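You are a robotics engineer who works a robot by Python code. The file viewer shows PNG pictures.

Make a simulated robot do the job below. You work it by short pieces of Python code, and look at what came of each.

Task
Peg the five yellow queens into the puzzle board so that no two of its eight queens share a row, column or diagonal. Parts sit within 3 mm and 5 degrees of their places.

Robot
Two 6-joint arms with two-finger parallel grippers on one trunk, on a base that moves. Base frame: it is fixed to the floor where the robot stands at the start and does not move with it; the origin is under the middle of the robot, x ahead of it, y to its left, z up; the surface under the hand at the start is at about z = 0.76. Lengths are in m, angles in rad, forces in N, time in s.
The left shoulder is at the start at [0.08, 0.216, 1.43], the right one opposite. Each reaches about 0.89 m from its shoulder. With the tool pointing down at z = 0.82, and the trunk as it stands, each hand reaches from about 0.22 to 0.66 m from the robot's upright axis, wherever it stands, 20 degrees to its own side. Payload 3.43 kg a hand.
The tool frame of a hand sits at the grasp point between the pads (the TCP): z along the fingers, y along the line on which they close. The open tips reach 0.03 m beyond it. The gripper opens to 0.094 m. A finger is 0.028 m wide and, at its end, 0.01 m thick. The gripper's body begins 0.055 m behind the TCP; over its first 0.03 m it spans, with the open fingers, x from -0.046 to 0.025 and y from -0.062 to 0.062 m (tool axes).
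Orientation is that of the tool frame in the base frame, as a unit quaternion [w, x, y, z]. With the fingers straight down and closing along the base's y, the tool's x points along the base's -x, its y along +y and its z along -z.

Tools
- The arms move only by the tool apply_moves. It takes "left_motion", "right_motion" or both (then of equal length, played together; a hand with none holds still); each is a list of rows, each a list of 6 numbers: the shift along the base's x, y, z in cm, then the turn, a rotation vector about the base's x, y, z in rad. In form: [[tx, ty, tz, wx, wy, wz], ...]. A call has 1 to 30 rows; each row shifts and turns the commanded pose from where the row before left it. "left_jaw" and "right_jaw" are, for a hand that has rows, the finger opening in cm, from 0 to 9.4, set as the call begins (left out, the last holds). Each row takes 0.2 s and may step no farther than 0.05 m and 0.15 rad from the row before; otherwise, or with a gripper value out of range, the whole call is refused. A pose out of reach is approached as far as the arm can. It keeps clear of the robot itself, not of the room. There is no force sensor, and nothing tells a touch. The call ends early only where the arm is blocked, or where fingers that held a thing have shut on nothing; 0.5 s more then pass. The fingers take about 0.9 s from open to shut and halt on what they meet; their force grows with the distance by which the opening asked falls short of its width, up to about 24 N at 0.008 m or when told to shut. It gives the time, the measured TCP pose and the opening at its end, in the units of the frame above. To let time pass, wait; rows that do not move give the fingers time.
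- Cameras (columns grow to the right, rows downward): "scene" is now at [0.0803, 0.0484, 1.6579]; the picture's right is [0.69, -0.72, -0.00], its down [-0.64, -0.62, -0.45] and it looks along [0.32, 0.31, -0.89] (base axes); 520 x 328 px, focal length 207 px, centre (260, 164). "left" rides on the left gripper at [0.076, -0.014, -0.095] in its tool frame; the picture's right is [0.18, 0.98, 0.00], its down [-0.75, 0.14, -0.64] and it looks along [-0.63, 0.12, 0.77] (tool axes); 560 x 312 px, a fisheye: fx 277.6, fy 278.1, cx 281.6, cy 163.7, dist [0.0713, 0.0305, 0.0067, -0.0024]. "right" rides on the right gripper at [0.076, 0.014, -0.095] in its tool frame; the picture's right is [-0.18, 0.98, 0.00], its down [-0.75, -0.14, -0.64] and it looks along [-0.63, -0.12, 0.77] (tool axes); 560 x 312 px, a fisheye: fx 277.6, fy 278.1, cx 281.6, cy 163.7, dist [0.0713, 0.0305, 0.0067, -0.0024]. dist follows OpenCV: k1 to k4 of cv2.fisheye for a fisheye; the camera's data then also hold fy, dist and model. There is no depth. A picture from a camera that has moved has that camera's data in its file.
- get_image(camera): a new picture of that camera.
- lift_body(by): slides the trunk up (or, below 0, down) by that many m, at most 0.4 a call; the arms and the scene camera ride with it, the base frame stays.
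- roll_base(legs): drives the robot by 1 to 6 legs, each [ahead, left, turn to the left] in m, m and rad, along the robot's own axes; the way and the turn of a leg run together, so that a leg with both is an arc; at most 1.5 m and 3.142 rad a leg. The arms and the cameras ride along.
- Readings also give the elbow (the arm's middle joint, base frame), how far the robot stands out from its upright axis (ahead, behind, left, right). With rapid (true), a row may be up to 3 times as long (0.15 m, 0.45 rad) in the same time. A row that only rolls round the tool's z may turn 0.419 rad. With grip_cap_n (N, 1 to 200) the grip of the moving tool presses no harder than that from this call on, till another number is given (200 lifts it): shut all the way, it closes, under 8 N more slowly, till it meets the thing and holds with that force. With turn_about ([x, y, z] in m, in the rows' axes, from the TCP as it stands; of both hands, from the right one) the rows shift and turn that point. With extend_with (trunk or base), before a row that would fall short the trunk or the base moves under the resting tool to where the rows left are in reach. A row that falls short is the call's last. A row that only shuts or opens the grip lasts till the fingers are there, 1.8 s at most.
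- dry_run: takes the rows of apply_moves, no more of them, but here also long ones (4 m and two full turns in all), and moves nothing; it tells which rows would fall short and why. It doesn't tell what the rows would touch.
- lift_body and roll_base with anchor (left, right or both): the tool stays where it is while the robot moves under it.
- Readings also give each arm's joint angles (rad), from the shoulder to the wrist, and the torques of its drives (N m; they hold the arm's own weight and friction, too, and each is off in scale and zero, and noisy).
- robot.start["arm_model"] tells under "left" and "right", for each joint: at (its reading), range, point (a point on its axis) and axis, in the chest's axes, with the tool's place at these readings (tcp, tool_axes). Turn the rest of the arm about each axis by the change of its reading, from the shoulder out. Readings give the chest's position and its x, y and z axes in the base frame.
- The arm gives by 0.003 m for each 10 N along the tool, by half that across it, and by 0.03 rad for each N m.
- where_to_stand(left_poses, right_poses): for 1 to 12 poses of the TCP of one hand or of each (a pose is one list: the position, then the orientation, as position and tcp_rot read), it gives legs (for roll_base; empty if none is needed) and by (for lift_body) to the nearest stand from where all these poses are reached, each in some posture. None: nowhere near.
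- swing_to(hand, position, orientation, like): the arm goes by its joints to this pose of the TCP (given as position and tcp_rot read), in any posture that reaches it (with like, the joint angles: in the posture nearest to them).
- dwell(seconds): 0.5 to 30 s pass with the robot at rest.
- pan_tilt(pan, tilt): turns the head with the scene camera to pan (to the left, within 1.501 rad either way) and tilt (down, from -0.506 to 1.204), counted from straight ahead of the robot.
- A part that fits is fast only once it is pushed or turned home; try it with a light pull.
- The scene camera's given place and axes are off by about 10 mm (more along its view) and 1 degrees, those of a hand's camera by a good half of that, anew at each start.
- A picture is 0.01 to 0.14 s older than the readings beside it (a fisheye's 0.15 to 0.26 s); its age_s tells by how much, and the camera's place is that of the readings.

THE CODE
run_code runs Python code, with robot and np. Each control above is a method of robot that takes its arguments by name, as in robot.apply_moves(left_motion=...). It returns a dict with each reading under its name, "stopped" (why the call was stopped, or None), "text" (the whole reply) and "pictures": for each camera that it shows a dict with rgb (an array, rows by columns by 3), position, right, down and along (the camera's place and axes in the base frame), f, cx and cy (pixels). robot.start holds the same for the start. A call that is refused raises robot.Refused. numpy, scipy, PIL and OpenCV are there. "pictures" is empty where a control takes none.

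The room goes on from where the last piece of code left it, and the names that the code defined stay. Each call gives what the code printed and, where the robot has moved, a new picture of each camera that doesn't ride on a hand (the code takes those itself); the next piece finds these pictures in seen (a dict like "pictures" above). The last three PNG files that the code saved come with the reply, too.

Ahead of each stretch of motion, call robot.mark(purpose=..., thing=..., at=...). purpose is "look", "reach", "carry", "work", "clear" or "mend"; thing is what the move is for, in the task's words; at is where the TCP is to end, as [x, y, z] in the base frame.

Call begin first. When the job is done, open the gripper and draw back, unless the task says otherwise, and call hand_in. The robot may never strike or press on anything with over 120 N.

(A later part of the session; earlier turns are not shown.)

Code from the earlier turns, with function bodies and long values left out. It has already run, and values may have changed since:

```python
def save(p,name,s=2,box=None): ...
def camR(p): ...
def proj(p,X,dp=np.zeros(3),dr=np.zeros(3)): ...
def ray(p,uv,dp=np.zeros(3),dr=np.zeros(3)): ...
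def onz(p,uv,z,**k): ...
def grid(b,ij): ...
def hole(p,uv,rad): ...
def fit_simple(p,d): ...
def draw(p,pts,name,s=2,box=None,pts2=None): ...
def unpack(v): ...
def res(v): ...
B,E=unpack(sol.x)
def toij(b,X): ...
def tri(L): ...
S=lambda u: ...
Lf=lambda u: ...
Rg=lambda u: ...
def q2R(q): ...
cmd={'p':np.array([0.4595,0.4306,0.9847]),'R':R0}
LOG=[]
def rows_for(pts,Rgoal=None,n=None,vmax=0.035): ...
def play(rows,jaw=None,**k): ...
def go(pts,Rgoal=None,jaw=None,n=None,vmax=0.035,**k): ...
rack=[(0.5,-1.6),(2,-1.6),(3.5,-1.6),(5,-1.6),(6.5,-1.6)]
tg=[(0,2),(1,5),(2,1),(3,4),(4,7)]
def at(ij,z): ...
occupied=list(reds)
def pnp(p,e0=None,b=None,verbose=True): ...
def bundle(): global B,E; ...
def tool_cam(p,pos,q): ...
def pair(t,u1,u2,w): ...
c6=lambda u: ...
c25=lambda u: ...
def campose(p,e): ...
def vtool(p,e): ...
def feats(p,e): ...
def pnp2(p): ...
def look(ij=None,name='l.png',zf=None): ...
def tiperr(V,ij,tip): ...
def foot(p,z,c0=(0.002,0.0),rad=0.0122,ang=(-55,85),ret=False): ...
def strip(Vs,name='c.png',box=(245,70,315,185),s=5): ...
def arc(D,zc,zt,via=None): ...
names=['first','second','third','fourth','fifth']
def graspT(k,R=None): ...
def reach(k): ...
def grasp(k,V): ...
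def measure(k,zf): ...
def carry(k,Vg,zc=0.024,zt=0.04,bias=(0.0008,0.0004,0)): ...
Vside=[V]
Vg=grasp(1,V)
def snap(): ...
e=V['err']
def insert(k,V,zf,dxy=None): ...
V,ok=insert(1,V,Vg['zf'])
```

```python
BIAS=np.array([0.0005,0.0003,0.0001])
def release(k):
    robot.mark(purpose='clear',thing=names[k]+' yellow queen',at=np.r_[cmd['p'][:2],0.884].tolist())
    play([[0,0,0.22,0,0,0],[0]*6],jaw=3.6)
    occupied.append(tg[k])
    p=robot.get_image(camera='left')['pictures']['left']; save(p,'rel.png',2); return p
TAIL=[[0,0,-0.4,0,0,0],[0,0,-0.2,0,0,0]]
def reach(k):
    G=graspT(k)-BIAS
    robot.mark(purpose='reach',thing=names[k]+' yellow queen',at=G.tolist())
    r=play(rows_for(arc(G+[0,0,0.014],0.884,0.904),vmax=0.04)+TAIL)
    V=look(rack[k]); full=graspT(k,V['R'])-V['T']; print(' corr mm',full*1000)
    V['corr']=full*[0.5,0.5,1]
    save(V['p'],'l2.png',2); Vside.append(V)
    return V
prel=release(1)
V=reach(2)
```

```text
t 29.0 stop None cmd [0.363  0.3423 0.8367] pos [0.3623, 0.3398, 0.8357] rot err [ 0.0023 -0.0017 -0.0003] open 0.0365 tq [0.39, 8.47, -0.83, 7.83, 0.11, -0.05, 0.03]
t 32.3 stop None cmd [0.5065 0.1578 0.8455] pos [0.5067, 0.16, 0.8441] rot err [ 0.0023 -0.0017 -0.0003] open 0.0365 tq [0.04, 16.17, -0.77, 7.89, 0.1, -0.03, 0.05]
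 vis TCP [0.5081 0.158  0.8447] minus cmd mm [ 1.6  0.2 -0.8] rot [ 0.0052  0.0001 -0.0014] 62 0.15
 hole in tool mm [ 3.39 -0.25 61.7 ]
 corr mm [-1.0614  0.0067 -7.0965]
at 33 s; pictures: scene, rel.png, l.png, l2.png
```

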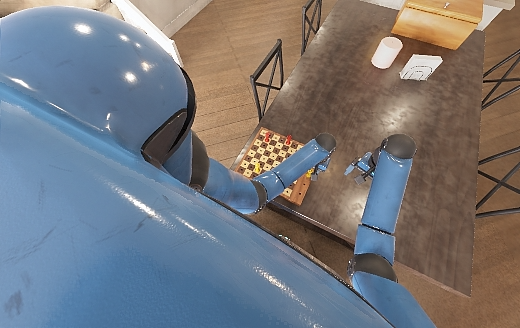

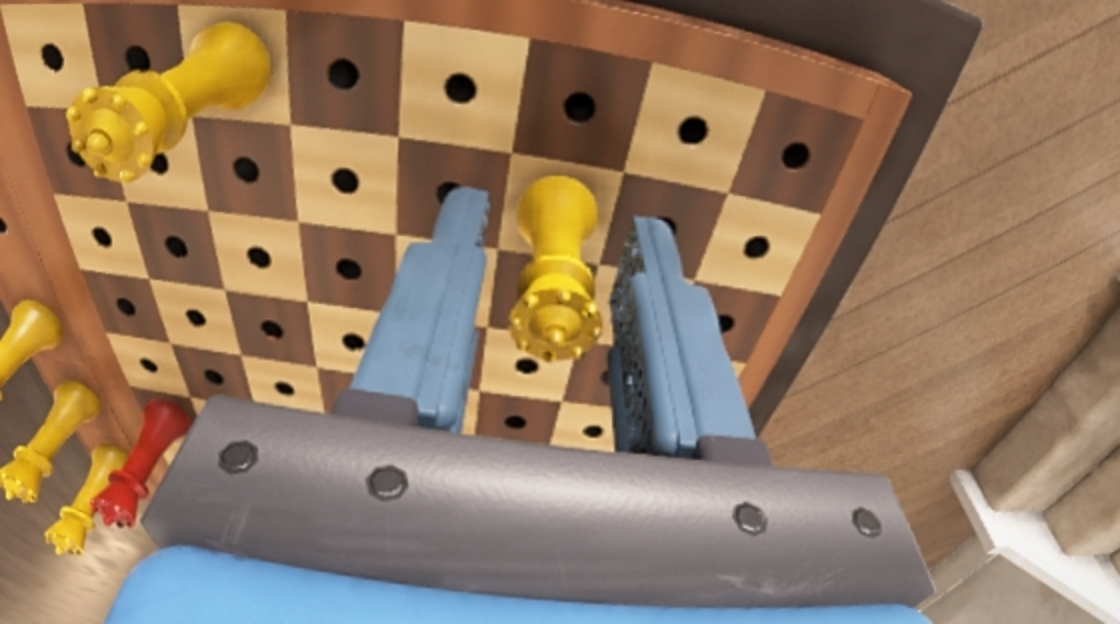

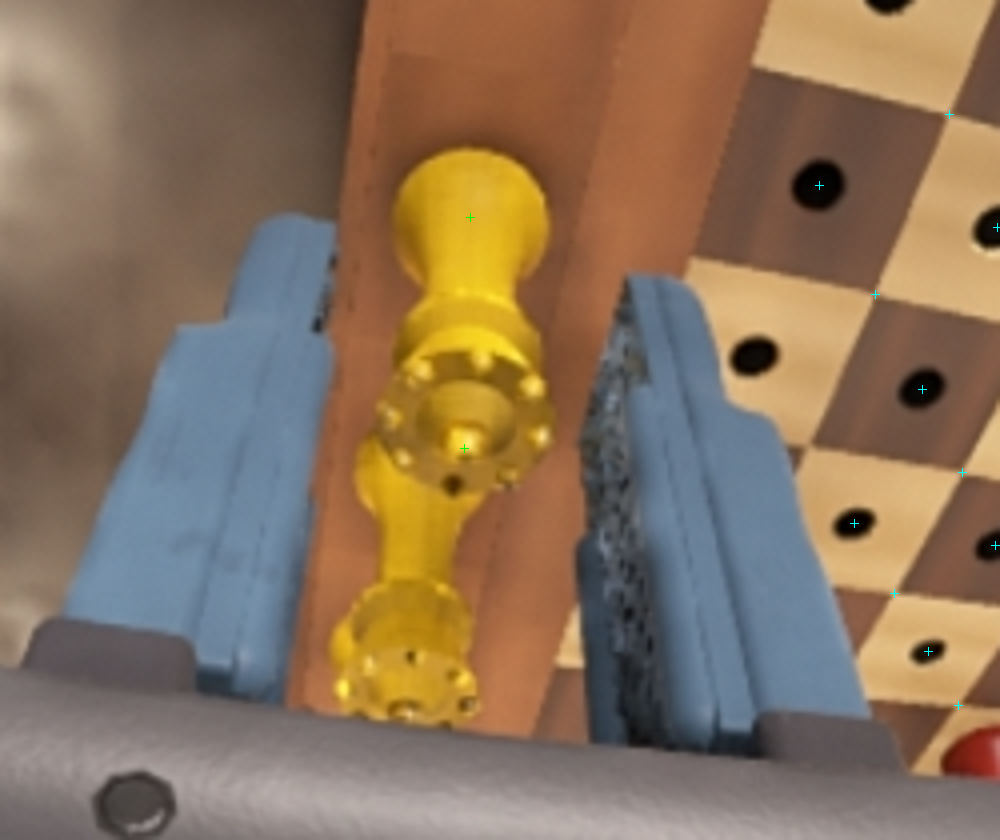

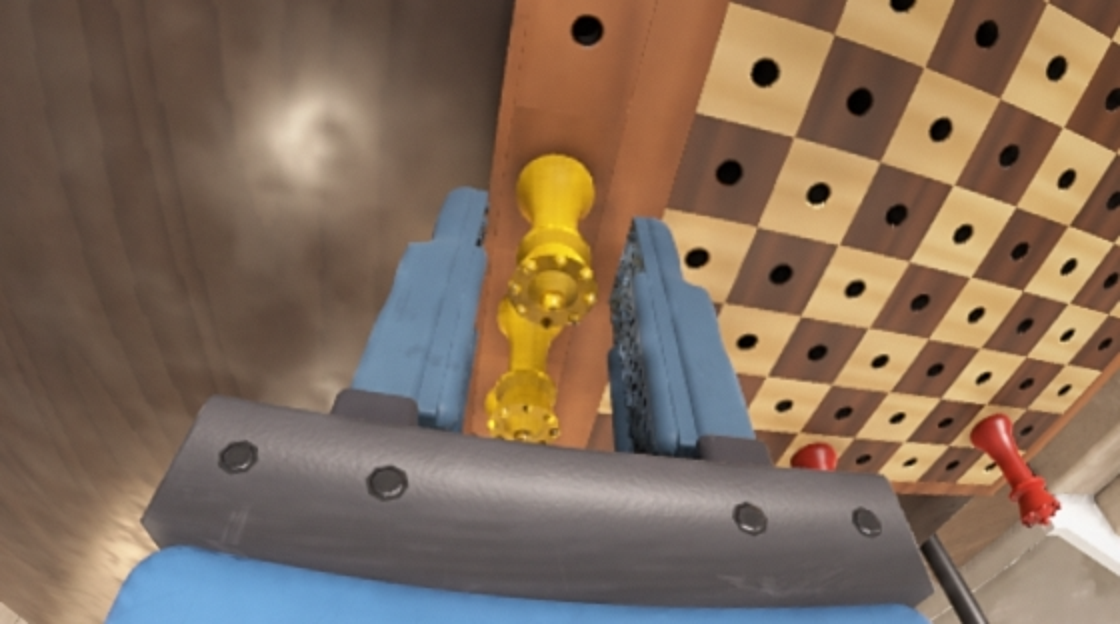

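```python
WAIT=[True]
def snap():
    if WAIT[0]: robot.dwell(seconds=0.5)
    WAIT[0]=True
    r=robot.get_image(camera='left'); return r['pictures']['left']
def grasp(k,V):
    G=cmd['p']+V['corr']
    robot.mark(purpose='reach',thing=names[k]+' yellow queen',at=G.tolist())
    go([G],n=2,jaw=2.9)
    r=play([[0]*6],jaw=0); WAIT[0]=False
    Vg=look(rack[k],name='g.png'); Vg['zf']=Vg['h'][2]; Vg['foot']=foot(Vg['p'],Vg['zf']); Vg['open']=r['left_opening']; print(' foot',Vg['foot'])
    return Vg
def carry(k,Vg,zc=0.024,zt=0.04,path=None):
    zf=Vg['zf']
    D=at(tg[k],B[2])-Vg['R']@np.array([Vg['foot'][0]/1000+0.0009,Vg['foot'][1]/1000,zf])-BIAS
    robot.mark(purpose='carry',thing=names[k]+' yellow queen',at=D.tolist())
    pts=arc(D+[0,0,0.0245],D[2]+zc,D[2]+zt) if path is None else path(D)
    play(rows_for(pts,vmax=0.034)+TAIL)
    return measure(k,zf)
Vg=grasp(2,V)
if 0.017<Vg['open']<0.0215:
    V=carry(2,Vg)
```

```text
t 33.7 stop None cmd [0.506  0.1578 0.8384] pos [0.5067, 0.1582, 0.8372] rot err [ 0.0023 -0.0017 -0.0003] open 0.0296 tq [0.21, 15.22, -0.89, 7.91, 0.09, -0.09, 0.06]
t 34.5 stop None cmd [0.506  0.1578 0.8384] pos [0.5069, 0.1582, 0.8368] rot err [ 0.0023 -0.0017 -0.0003] open 0.0193 tq [0.22, 15.88, -0.87, 7.54, 0.11, -0.02, 0.06]
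 vis TCP [0.5078 0.1577 0.8375] minus cmd mm [ 1.8 -0.1 -0.9] rot [ 0.0046  0.0002 -0.0015] 65 0.19
 hole in tool mm [ 3.03  0.06 54.54]
 foot [ 1.9998  0.1694 12.2     0.1121]
t 36.4 stop None cmd [0.4348 0.2252 0.8559] pos [0.4359, 0.2233, 0.8525] rot err [ 0.0023 -0.0017 -0.0003] open 0.0193 tq [-0.12, 11.41, -0.81, 7.95, 0.09, 0.02, 0.09]
 vis TCP [0.4363 0.2244 0.8532] minus cmd mm [ 1.5 -0.8 -2.7] rot [ 0.0049  0.001  -0.001 ] 53 0.18
 hole in tool mm [ 3.56  1.42 70.28]
 foot [ 1.5252  0.1879 12.2     0.1132]
 tip err mm [ 1.47 -0.98 15.72]
at 37 s; pictures: scene, g.png, l.png
```

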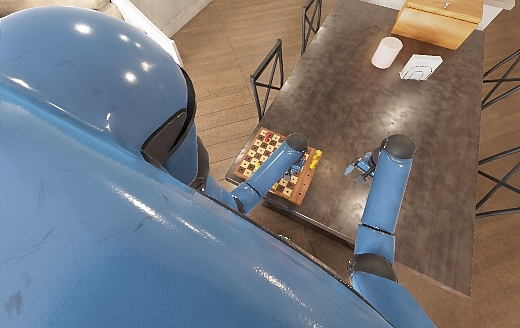

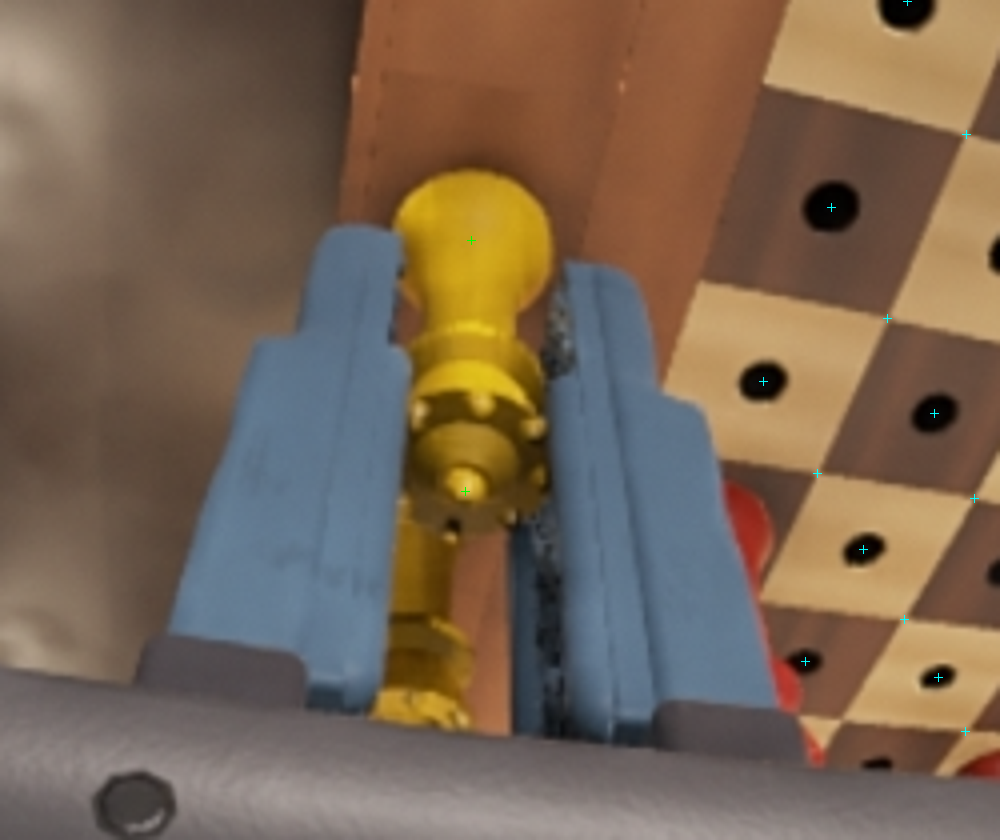

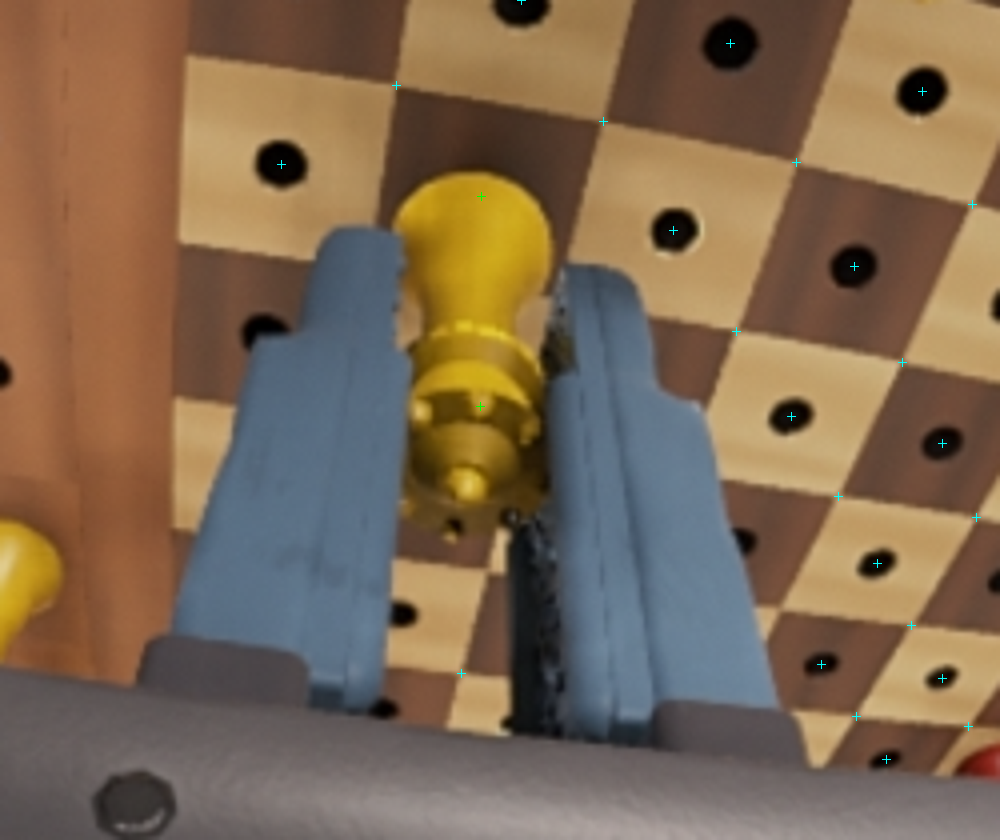

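```python
e=V['err']
go([cmd['p']+[-e[0]*0.7,-e[1]*0.6,-0.0015]],n=2)
V=measure(2,Vg['zf'])
if np.linalg.norm(V['err'][:2])<0.001:
    V,ok=insert(2,V,Vg['zf'],dxy=-0.8*V['err'][:2])
```

```text
t 37.4 stop None cmd [0.4337 0.2258 0.8544] pos [0.4345, 0.2244, 0.8523] rot err [ 0.0023 -0.0017 -0.0003] open 0.0193 tq [0.34, 10.65, -0.78, 8.03, 0.1, 0.02, 0.04]
 vis TCP [0.4347 0.2245 0.8529] minus cmd mm [ 1.  -1.3 -1.5] rot [ 0.0049  0.0008 -0.0014] 53 0.17
 hole in tool mm [ 2.07  0.88 69.92]
 foot [ 1.5362  0.1525 12.2     0.1509]
 tip err mm [-0.11 -0.93 15.37]
t 39.2 stop None cmd [0.4338 0.2265 0.846 ] pos [0.4343, 0.2271, 0.845] rot err [ 0.0003 -0.002  -0.0023] open 0.0193 tq [0.17, 11.34, -0.84, 7.37, -0.18, -0.04, 0.08]
t 40.0 stop None cmd [0.4338 0.2265 0.836 ] pos [0.4339, 0.2251, 0.8388] rot err [ 0.0043 -0.0014 -0.0003] open 0.0193 tq [0.13, 7.02, -0.9, 4.53, 0.4, -0.1, 0.03]
 vis TCP [0.4348 0.2261 0.8373] minus cmd mm [ 1.  -0.4  1.3] rot [ 0.0074  0.0002 -0.0009] 44 0.18
 hole in tool mm [ 2.7  -0.68 54.34]
 foot [ 1.8304 -0.3103 12.2     0.1036]
 tip err mm [-0.11  0.33 -0.21]
at 41 s; pictures: scene, l.png
```

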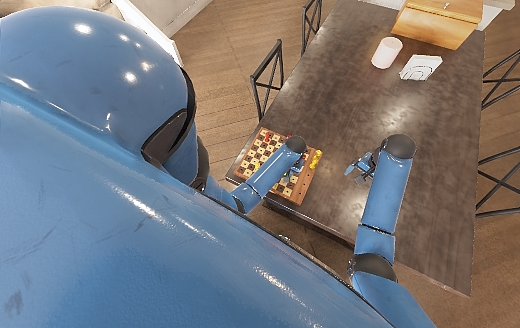

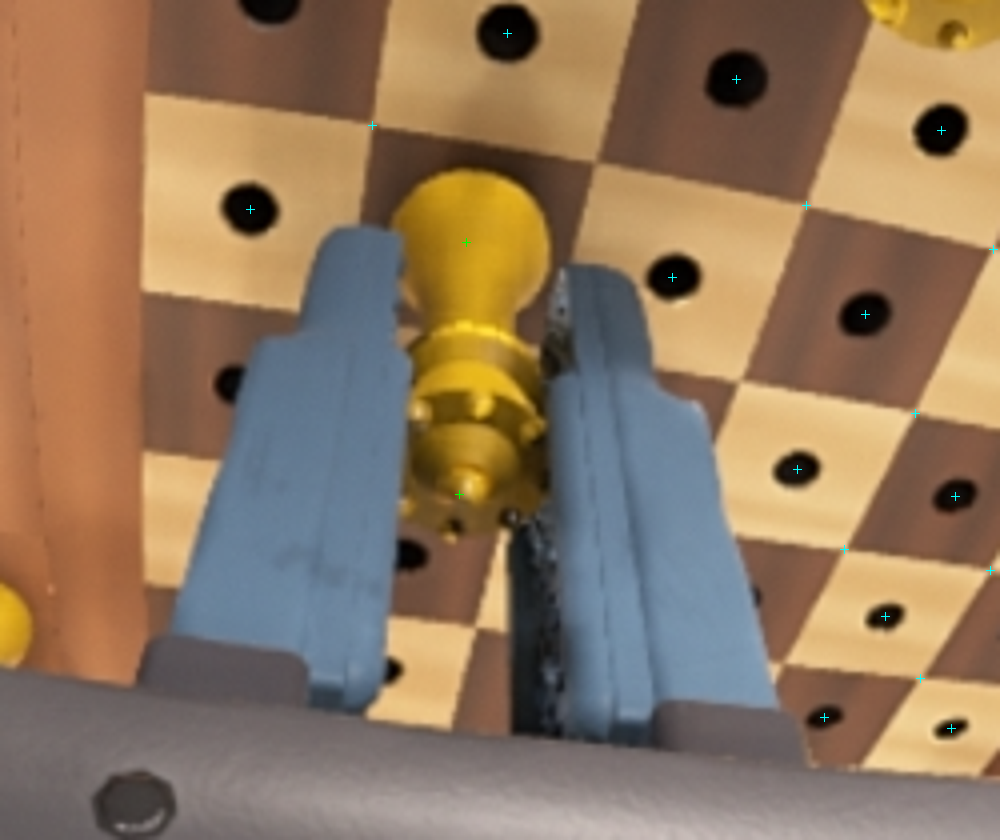

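```python
def release(k,jaw=3.1):
    robot.mark(purpose='clear',thing=names[k]+' yellow queen',at=np.r_[cmd['p'][:2],0.89].tolist())
    play([[0,0,0.22,0,0,0],[0]*6],jaw=jaw)
    occupied.append(tg[k])
    p=robot.get_image(camera='left')['pictures']['left']; save(p,'rel.png',2); return p
def reach(k):
    G=graspT(k)-np.array([0.0015,0.0001,-0.0005])
    robot.mark(purpose='reach',thing=names[k]+' yellow queen',at=G.tolist())
    r=play(rows_for(arc(G+[0,0,0.014],0.894,0.912),vmax=0.036)+TAIL)
    V=look(rack[k]); full=graspT(k,V['R'])-V['T']; print(' corr mm',full*1000)
    V['corr']=full*[0.6,0.6,1]
    save(V['p'],'l2.png',2); Vside.append(V)
    return V
prel2=release(2)
V=reach(3)
```

```text
t 41.3 stop None cmd [0.4338 0.2265 0.8382] pos [0.4345, 0.2277, 0.8362] rot err [-0.0009  0.0059  0.0017] open 0.0312 tq [0.03, 10.58, -0.84, 7.66, 0.1, 0.0, 0.06]
t 44.2 stop None cmd [0.553  0.1724 0.8461] pos [0.5534, 0.1736, 0.8449] rot err [-0.0006  0.004  -0.0003] open 0.0312 tq [0.0, 18.71, -0.85, 7.89, 0.09, -0.07, 0.06]
 vis TCP [0.5541 0.1731 0.845 ] minus cmd mm [ 1.1  0.7 -1. ] rot [ 0.0019  0.0023 -0.0018] 46 0.17
 hole in tool mm [ 1.96 -1.13 62.08]
 corr mm [ 0.4494 -0.5975 -7.4844]
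at 45 s; pictures: scene, rel.png, l.png, l2.png
```

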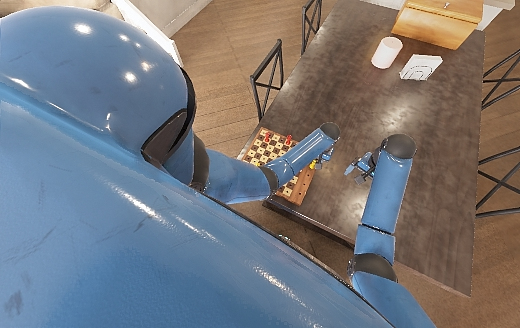

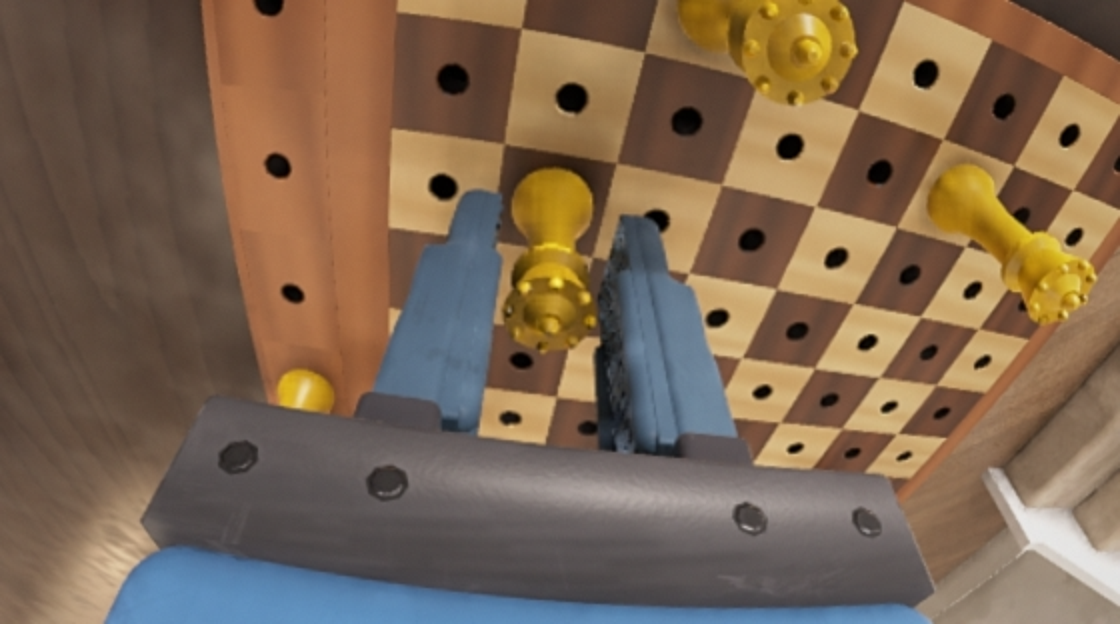

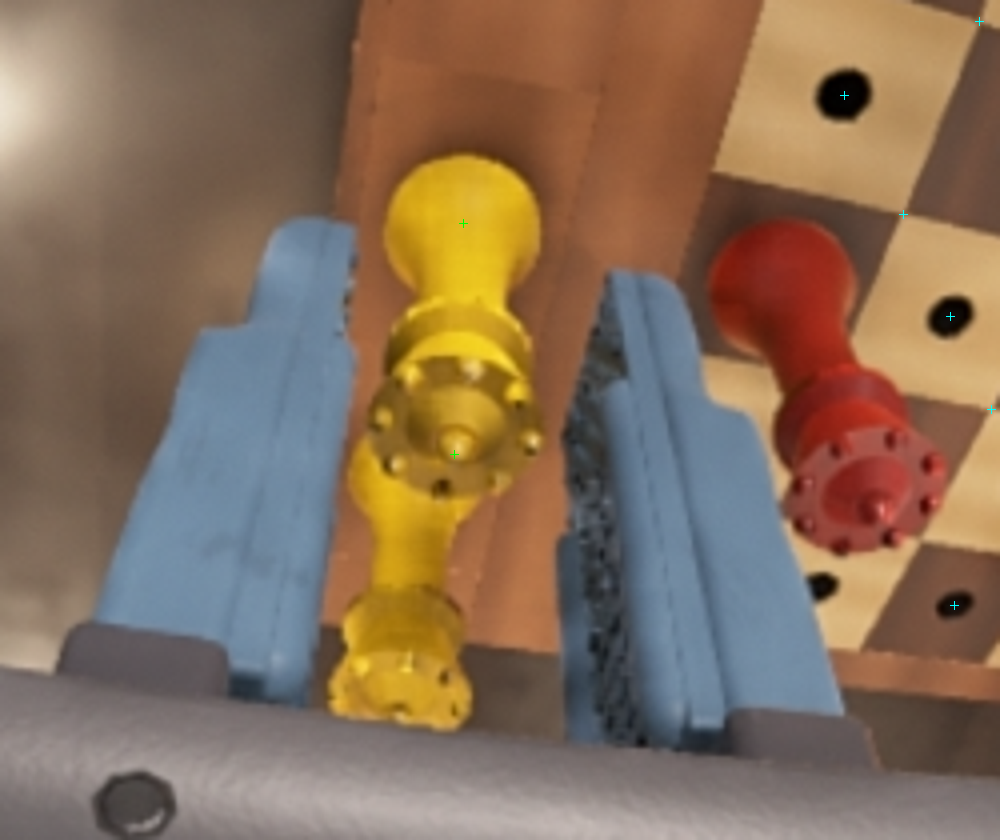

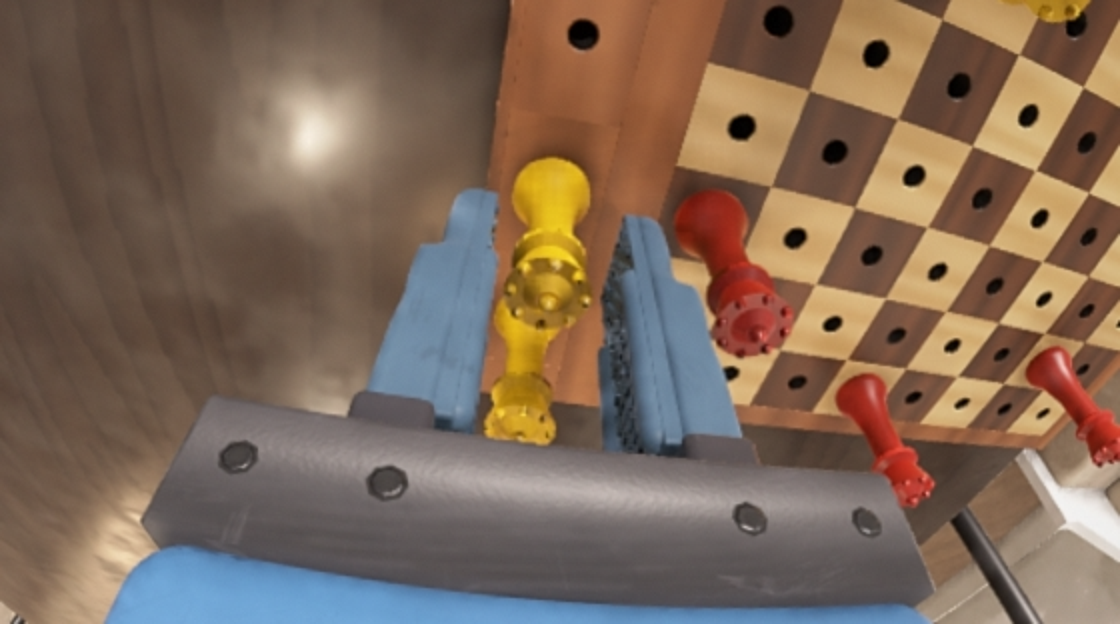

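```python
def grasp(k,V):
    G=cmd['p']+V['corr']
    robot.mark(purpose='reach',thing=names[k]+' yellow queen',at=G.tolist())
    go([G],n=2)
    r=play([[0]*6],jaw=0); WAIT[0]=False
    Vg=look(rack[k],name='g.png'); Vg['zf']=Vg['h'][2]; Vg['foot']=foot(Vg['p'],Vg['zf']); Vg['open']=r['left_opening']; print(' foot',Vg['foot'])
    return Vg
def over(D):
    S=cmd['p'].copy(); a=np.r_[S[:2],D[2]+0.075]; b=D+[0,0,0.04]; zt=D[2]+0.108
    d=b-a; d[2]=0; L=np.linalg.norm(d); u=d/L
    pts=[a]
    for t in np.linspace(0,np.pi/2,7)[1:]: pts.append(a+u*0.035*(1-np.cos(t))+[0,0,(zt-a[2])*np.sin(t)])
    for t in np.linspace(np.pi/2,0,9): pts.append(b-u*0.07*(1-np.cos(t))+[0,0,(zt-b[2])*np.sin(t)])
    return pts+[D+[0,0,0.0255]]
BIAS=np.array([0.0008,0.0002,0.0])
Vg=grasp(3,V)
if 0.017<Vg['open']<0.0215:
    V=carry(3,Vg,path=over)
```

```text
t 45.4 stop None cmd [0.5533 0.1721 0.8386] pos [0.5532, 0.1717, 0.8383] rot err [-0.0003  0.002  -0.0023] open 0.0312 tq [0.51, 18.81, -0.83, 7.93, 0.13, -0.02, 0.02]
t 46.2 stop None cmd [0.5533 0.1721 0.8386] pos [0.5536, 0.1726, 0.8386] rot err [-0.0003  0.002  -0.0023] open 0.0192 tq [0.21, 18.88, -0.8, 7.5, 0.1, 0.0, 0.06]
 vis TCP [0.5539 0.172  0.8384] minus cmd mm [ 0.6 -0.  -0.1] rot [ 0.001   0.0023 -0.0022] 45 0.18
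 hole in tool mm [ 1.45 -0.11 55.48]
 foot [ 0.395  -0.2255 12.2     0.2108]
t 50.1 stop None cmd [0.4358 0.33   0.8579] pos [0.4365, 0.3301, 0.8561] rot err [-0.0006  0.004  -0.0023] open 0.0192 tq [0.45, 12.6, -0.84, 7.84, 0.14, 0.01, 0.03]
 vis TCP [0.436  0.33   0.8566] minus cmd mm [ 0.2 -0.  -1.4] rot [ 0.0019  0.0046 -0.001 ] 49 0.19
 hole in tool mm [ 0.46 -0.35 73.62]
 foot [ 1.1242  0.3475 12.2     0.275 ]
 tip err mm [-1.63  0.1  18.15]
at 51 s; pictures: scene, g.png, l.png
```

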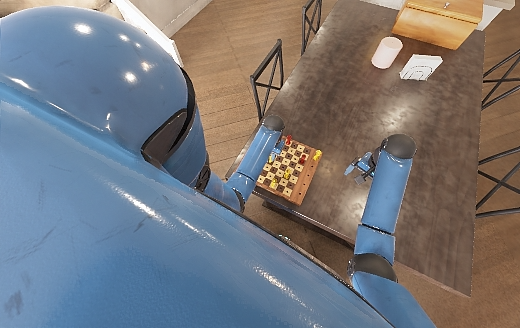

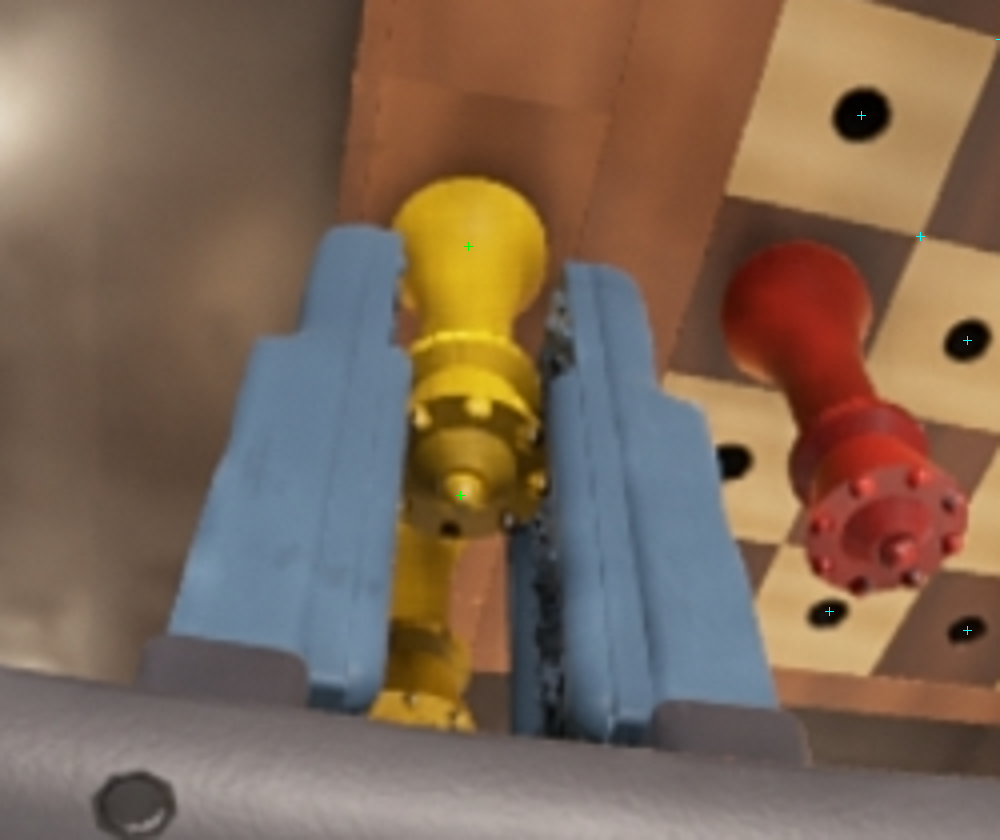

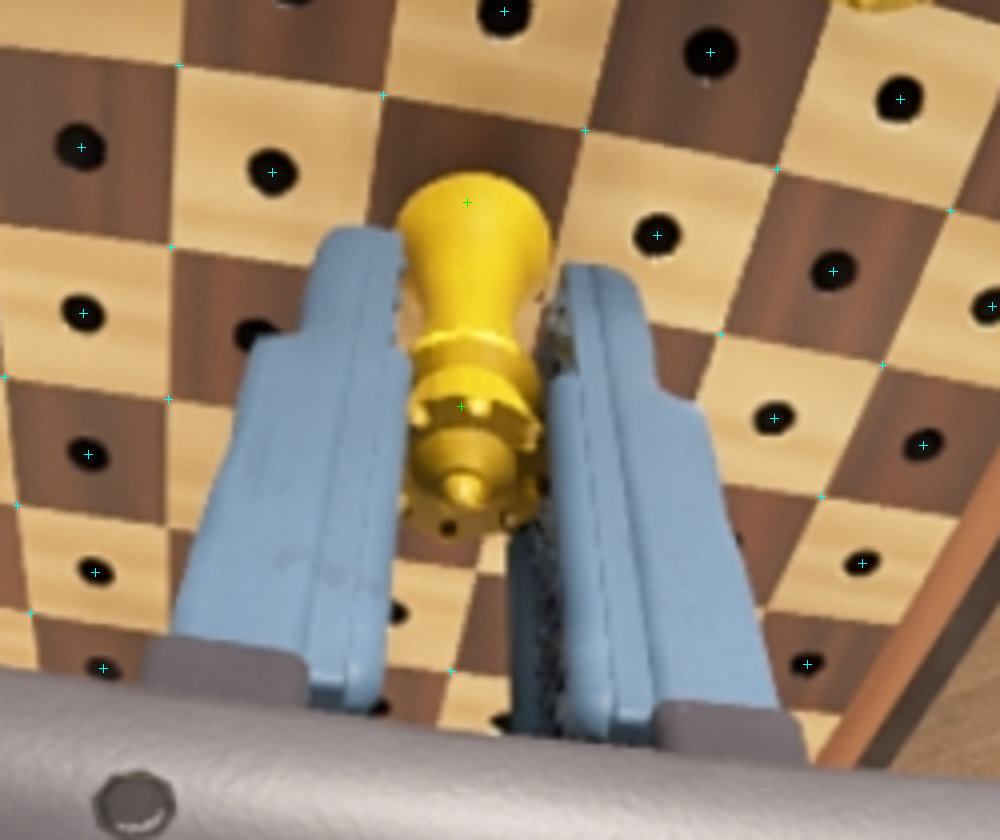

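```python
e=V['err']
go([cmd['p']+[0.0014,-0.0002,-0.003]],n=2)
V=measure(3,Vg['zf'])
if np.linalg.norm(V['err'][:2])<0.001:
    V,ok=insert(3,V,Vg['zf'],dxy=-0.7*V['err'][:2])
```

```text
t 51.3 stop None cmd [0.4372 0.3298 0.8549] pos [0.4379, 0.329, 0.8544] rot err [-0.0003  0.002  -0.0023] open 0.0192 tq [-0.02, 12.17, -0.85, 7.86, 0.1, 0.05, 0.08]
 vis TCP [0.4382 0.3296 0.8543] minus cmd mm [ 1.  -0.2 -0.7] rot [ 0.002   0.0034 -0.0013] 48 0.19
 hole in tool mm [ 2.58  0.69 71.33]
 foot [ 1.1348  0.21   12.2     0.2231]
 tip err mm [ 0.71 -0.41 15.84]
t 52.9 stop None cmd [0.4367 0.3301 0.8461] pos [0.4375, 0.3311, 0.8431] rot err [-0.0006  0.004  -0.0023] open 0.0192 tq [0.34, 11.78, -0.87, 7.88, 0.03, 0.01, 0.06]
t 53.8 stop None cmd [0.4367 0.3301 0.8361] pos [0.4362, 0.3296, 0.8394] rot err [ 0.0023 -0.0017 -0.0003] open 0.0192 tq [0.0, 9.98, -0.77, 5.19, 0.15, 0.11, 0.07]
 vis TCP [0.4371 0.3302 0.8384] minus cmd mm [0.4 0.1 2.3] rot [ 0.002   0.0029 -0.0012] 42 0.2
 hole in tool mm [ 1.79 -0.09 55.49]
 foot [ 0.5804  0.2239 12.2     0.1679]
 tip err mm [0.21 0.31 0.01]
at 54 s; pictures: scene, l.png
```

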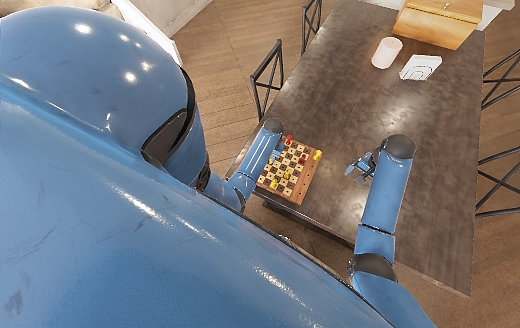

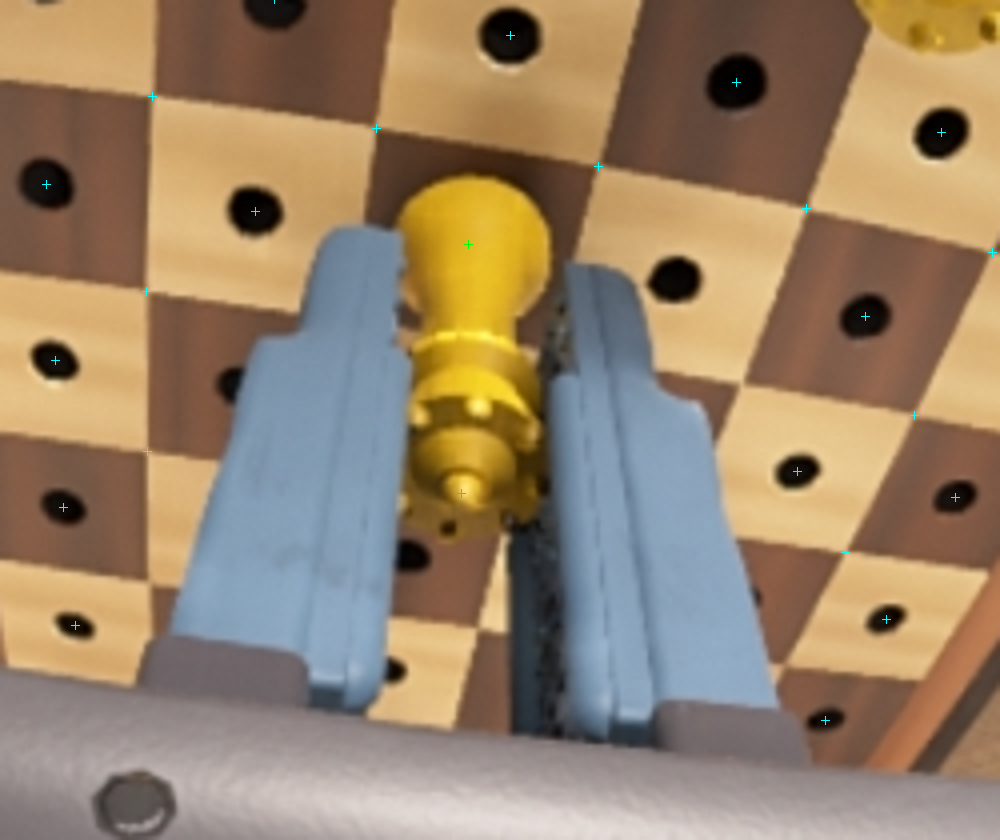

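```python
prel3=release(3,jaw=3.3)
V=reach(4)
```

```text
t 55.0 stop None cmd [0.4367 0.3301 0.8383] pos [0.4375, 0.33, 0.8367] rot err [ 0.0017  0.0023 -0.0023] open 0.0331 tq [0.13, 11.79, -0.88, 7.95, 0.08, -0.01, 0.05]
t 58.6 stop None cmd [0.6005 0.1868 0.8461] pos [0.5998, 0.1848, 0.8443] rot err [-0.0003  0.002  -0.0003] open 0.0331 tq [-0.02, 22.05, -0.93, 7.26, 0.1, 0.03, 0.08]
 vis TCP [0.6006 0.186  0.8449] minus cmd mm [ 0.1 -0.8 -1.1] rot [ 0.0018  0.0012 -0.0022] 28 0.16
 hole in tool mm [ 0.64  0.02 61.97]
 corr mm [ 1.4281  0.8782 -7.3749]
at 59 s; pictures: scene, rel.png, l.png, l2.png
```

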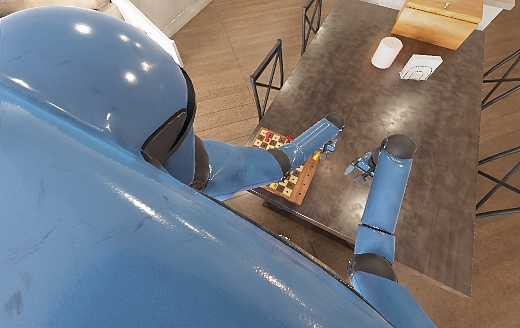

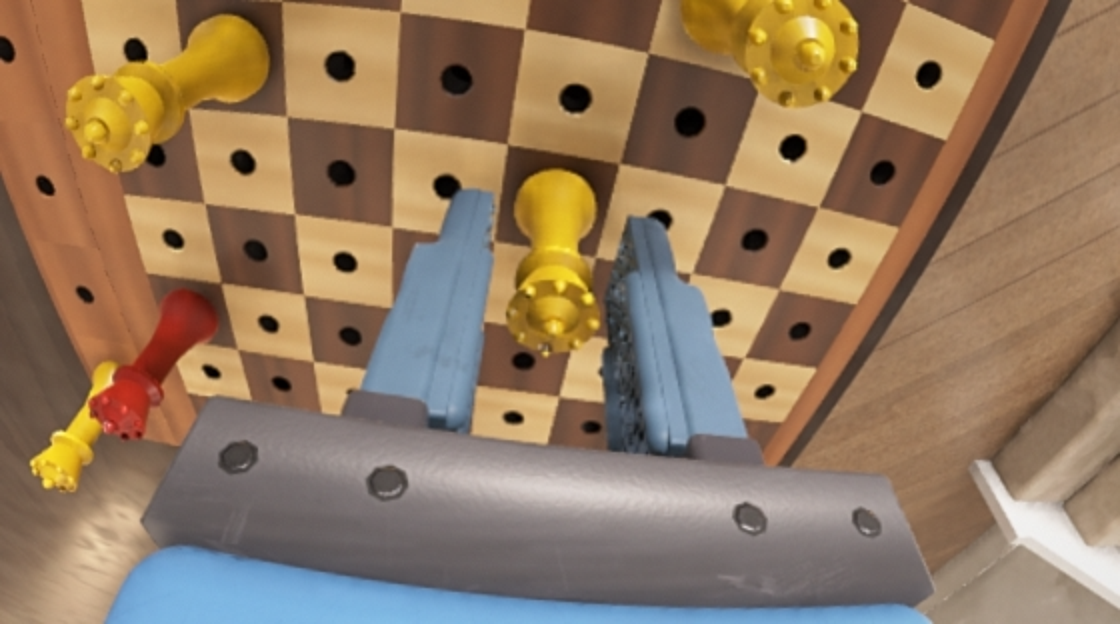

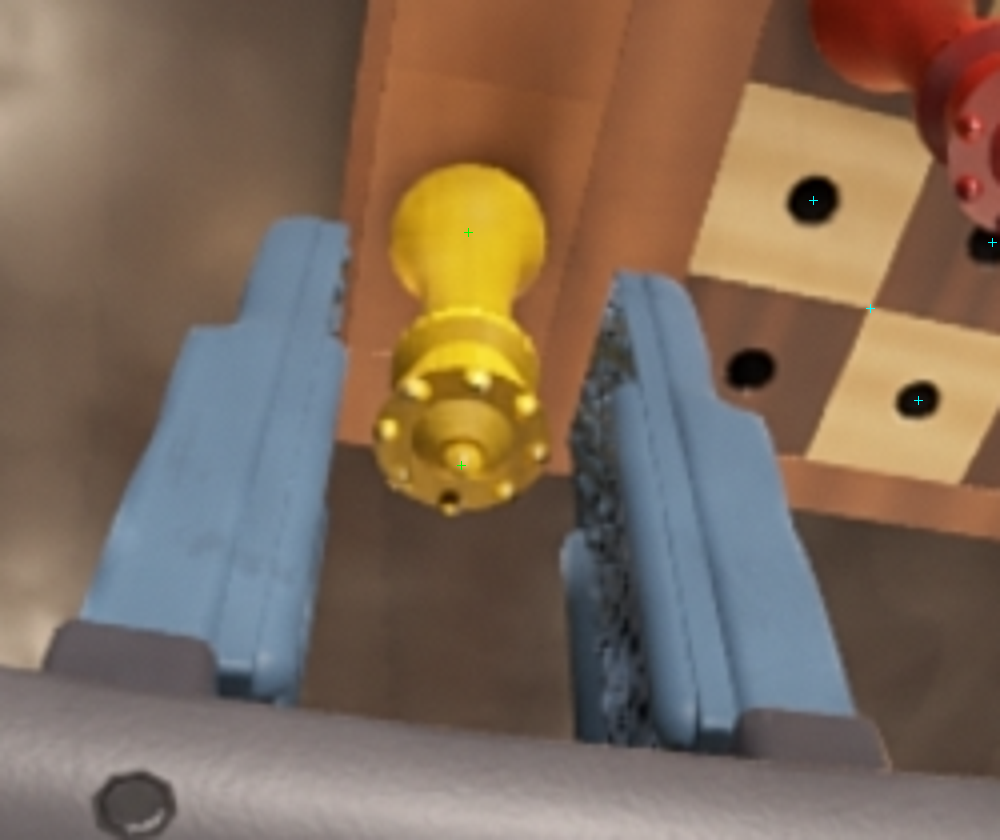

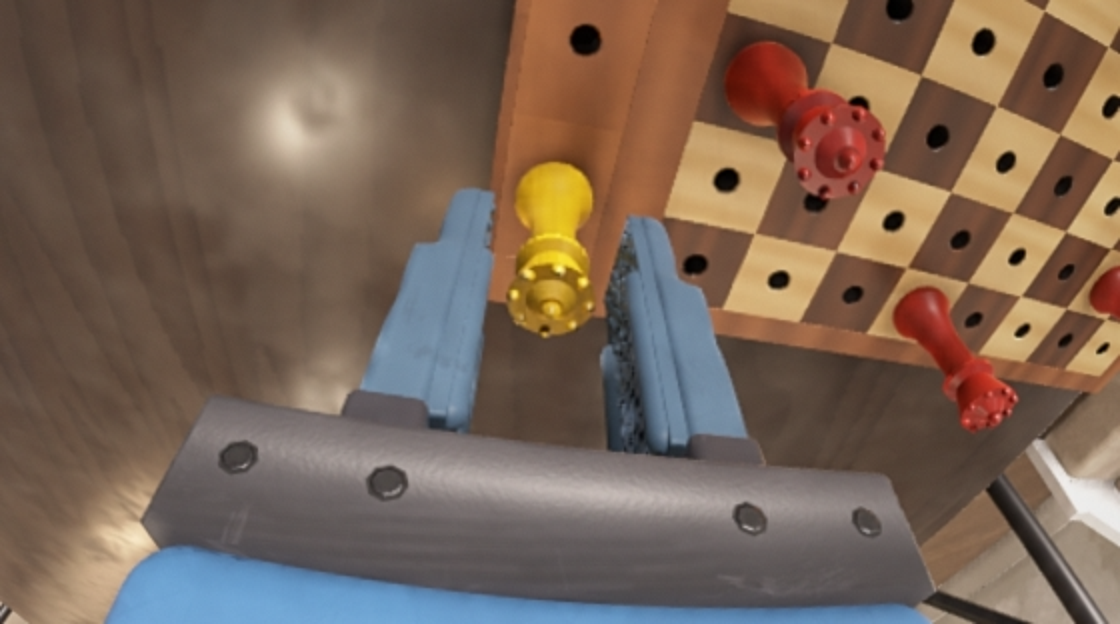

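```python
Vg=grasp(4,V)
if 0.017<Vg['open']<0.0215:
    V=carry(4,Vg,path=over)
```

```text
t 59.8 stop None cmd [0.6014 0.1873 0.8387] pos [0.6031, 0.187, 0.8375] rot err [ 0.0003 -0.002  -0.0003] open 0.0331 tq [0.22, 21.17, -0.85, 7.56, 0.1, -0.13, 0.06]
t 60.8 stop None cmd [0.6014 0.1873 0.8387] pos [0.6031, 0.1871, 0.8372] rot err [-0.0003  0.002  -0.0003] open 0.0192 tq [0.21, 21.78, -0.89, 7.39, 0.09, -0.02, 0.06]
 vis TCP [0.6034 0.187  0.8372] minus cmd mm [ 2.1 -0.3 -1.5] rot [ 0.0016  0.0014 -0.0019] 26 0.16
 hole in tool mm [ 3.64 -0.11 54.28]
 foot [ 2.7978 -0.1335 12.2     0.1713]
t 65.8 stop None cmd [0.4409 0.4352 0.8567] pos [0.4407, 0.4364, 0.8557] rot err [-0.002  -0.0003 -0.0023] open 0.0192 tq [0.26, 15.78, -0.74, 7.56, 0.13, 0.02, 0.04]
 vis TCP [0.4402 0.4366 0.8549] minus cmd mm [-0.7  1.4 -1.9] rot [ 0.002   0.0027 -0.0011] 44 0.18
 hole in tool mm [ 2.51 -1.78 71.92]
 foot [ 2.4319 -0.8918 12.2     0.4312]
 tip err mm [-1.    0.5  17.65]
at 66 s; pictures: scene, g.png, l.png
```

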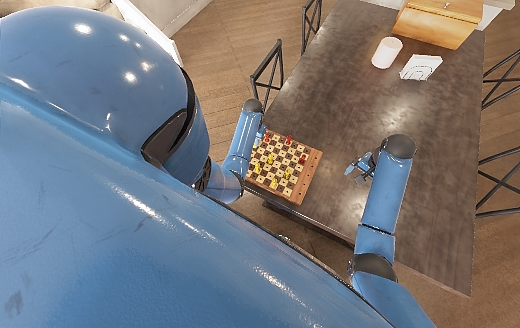

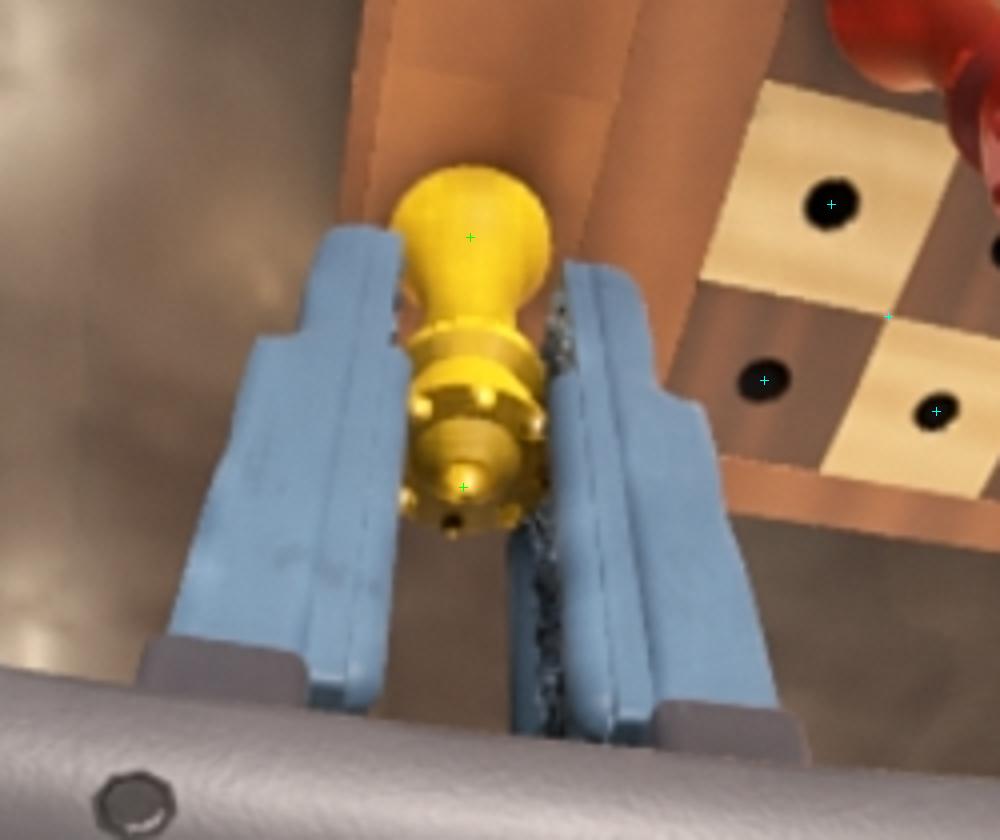

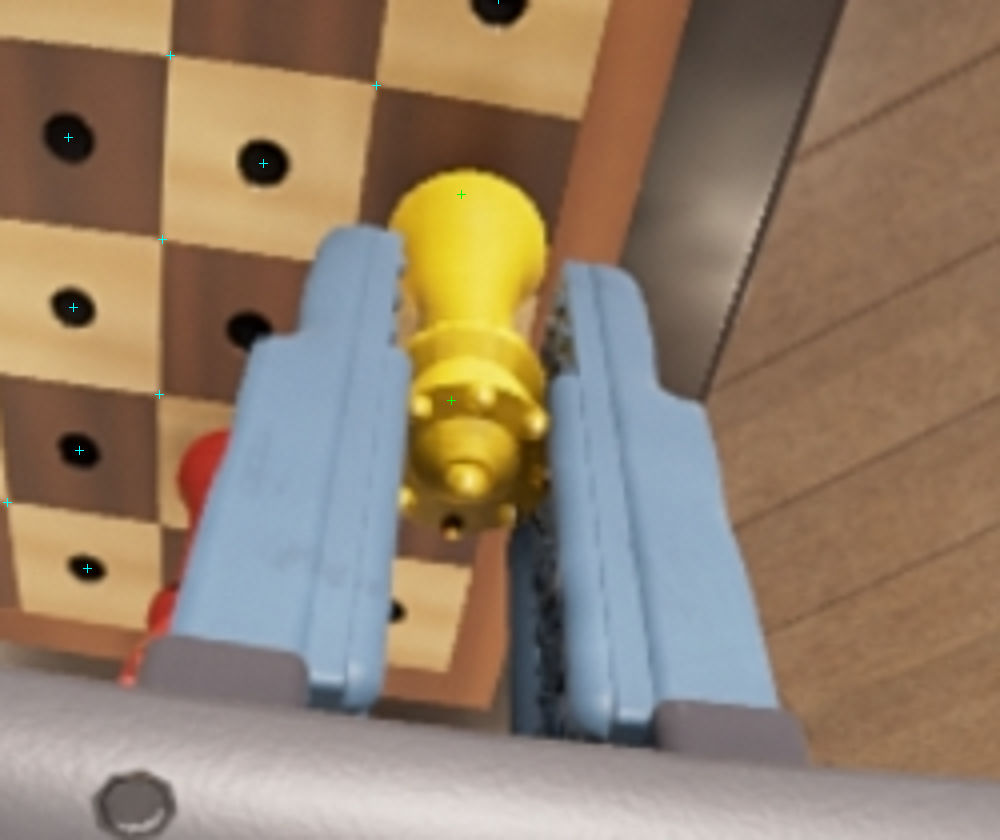

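```python
go([cmd['p']+[0.0001,0.0001,-0.0035]],n=2)
V=measure(4,Vg['zf'])
if np.linalg.norm(V['err'][:2])<0.001:
    V,ok=insert(4,V,Vg['zf'],dxy=-0.7*V['err'][:2])
```

```text
t 67.0 stop None cmd [0.441  0.4353 0.8532] pos [0.4403, 0.4353, 0.8523] rot err [-0.0023  0.0017 -0.0003] open 0.0192 tq [0.08, 15.04, -0.9, 7.46, 0.07, 0.09, 0.07]
 vis TCP [0.4406 0.4353 0.8516] minus cmd mm [-0.4  0.  -1.6] rot [ 0.0017  0.0031 -0.0013] 43 0.21
 hole in tool mm [ 2.47 -0.46 68.66]
 foot [ 1.8355 -0.655  12.2     0.2712]
 tip err mm [-0.16 -0.37 14.39]
t 68.6 stop None cmd [0.4411 0.4355 0.8458] pos [0.4415, 0.4351, 0.8457] rot err [-0.0006  0.004  -0.0003] open 0.0192 tq [0.08, 15.57, -0.87, 7.6, 0.22, 0.04, 0.03]
t 69.5 stop None cmd [0.4411 0.4355 0.8358] pos [0.441, 0.4351, 0.8374] rot err [ 0.0023 -0.0017 -0.0023] open 0.0192 tq [0.83, 12.11, -0.83, 6.08, -0.12, -0.27, 0.02]
 vis TCP [0.4414 0.4357 0.8374] minus cmd mm [0.3 0.2 1.6] rot [ 0.0024  0.0006 -0.0016] 38 0.2
 hole in tool mm [ 3.57 -0.56 54.46]
 foot [ 2.4609 -0.536  12.2     0.1723]
 tip err mm [0.22 0.01 0.18]
at 70 s; pictures: scene, l.png
```

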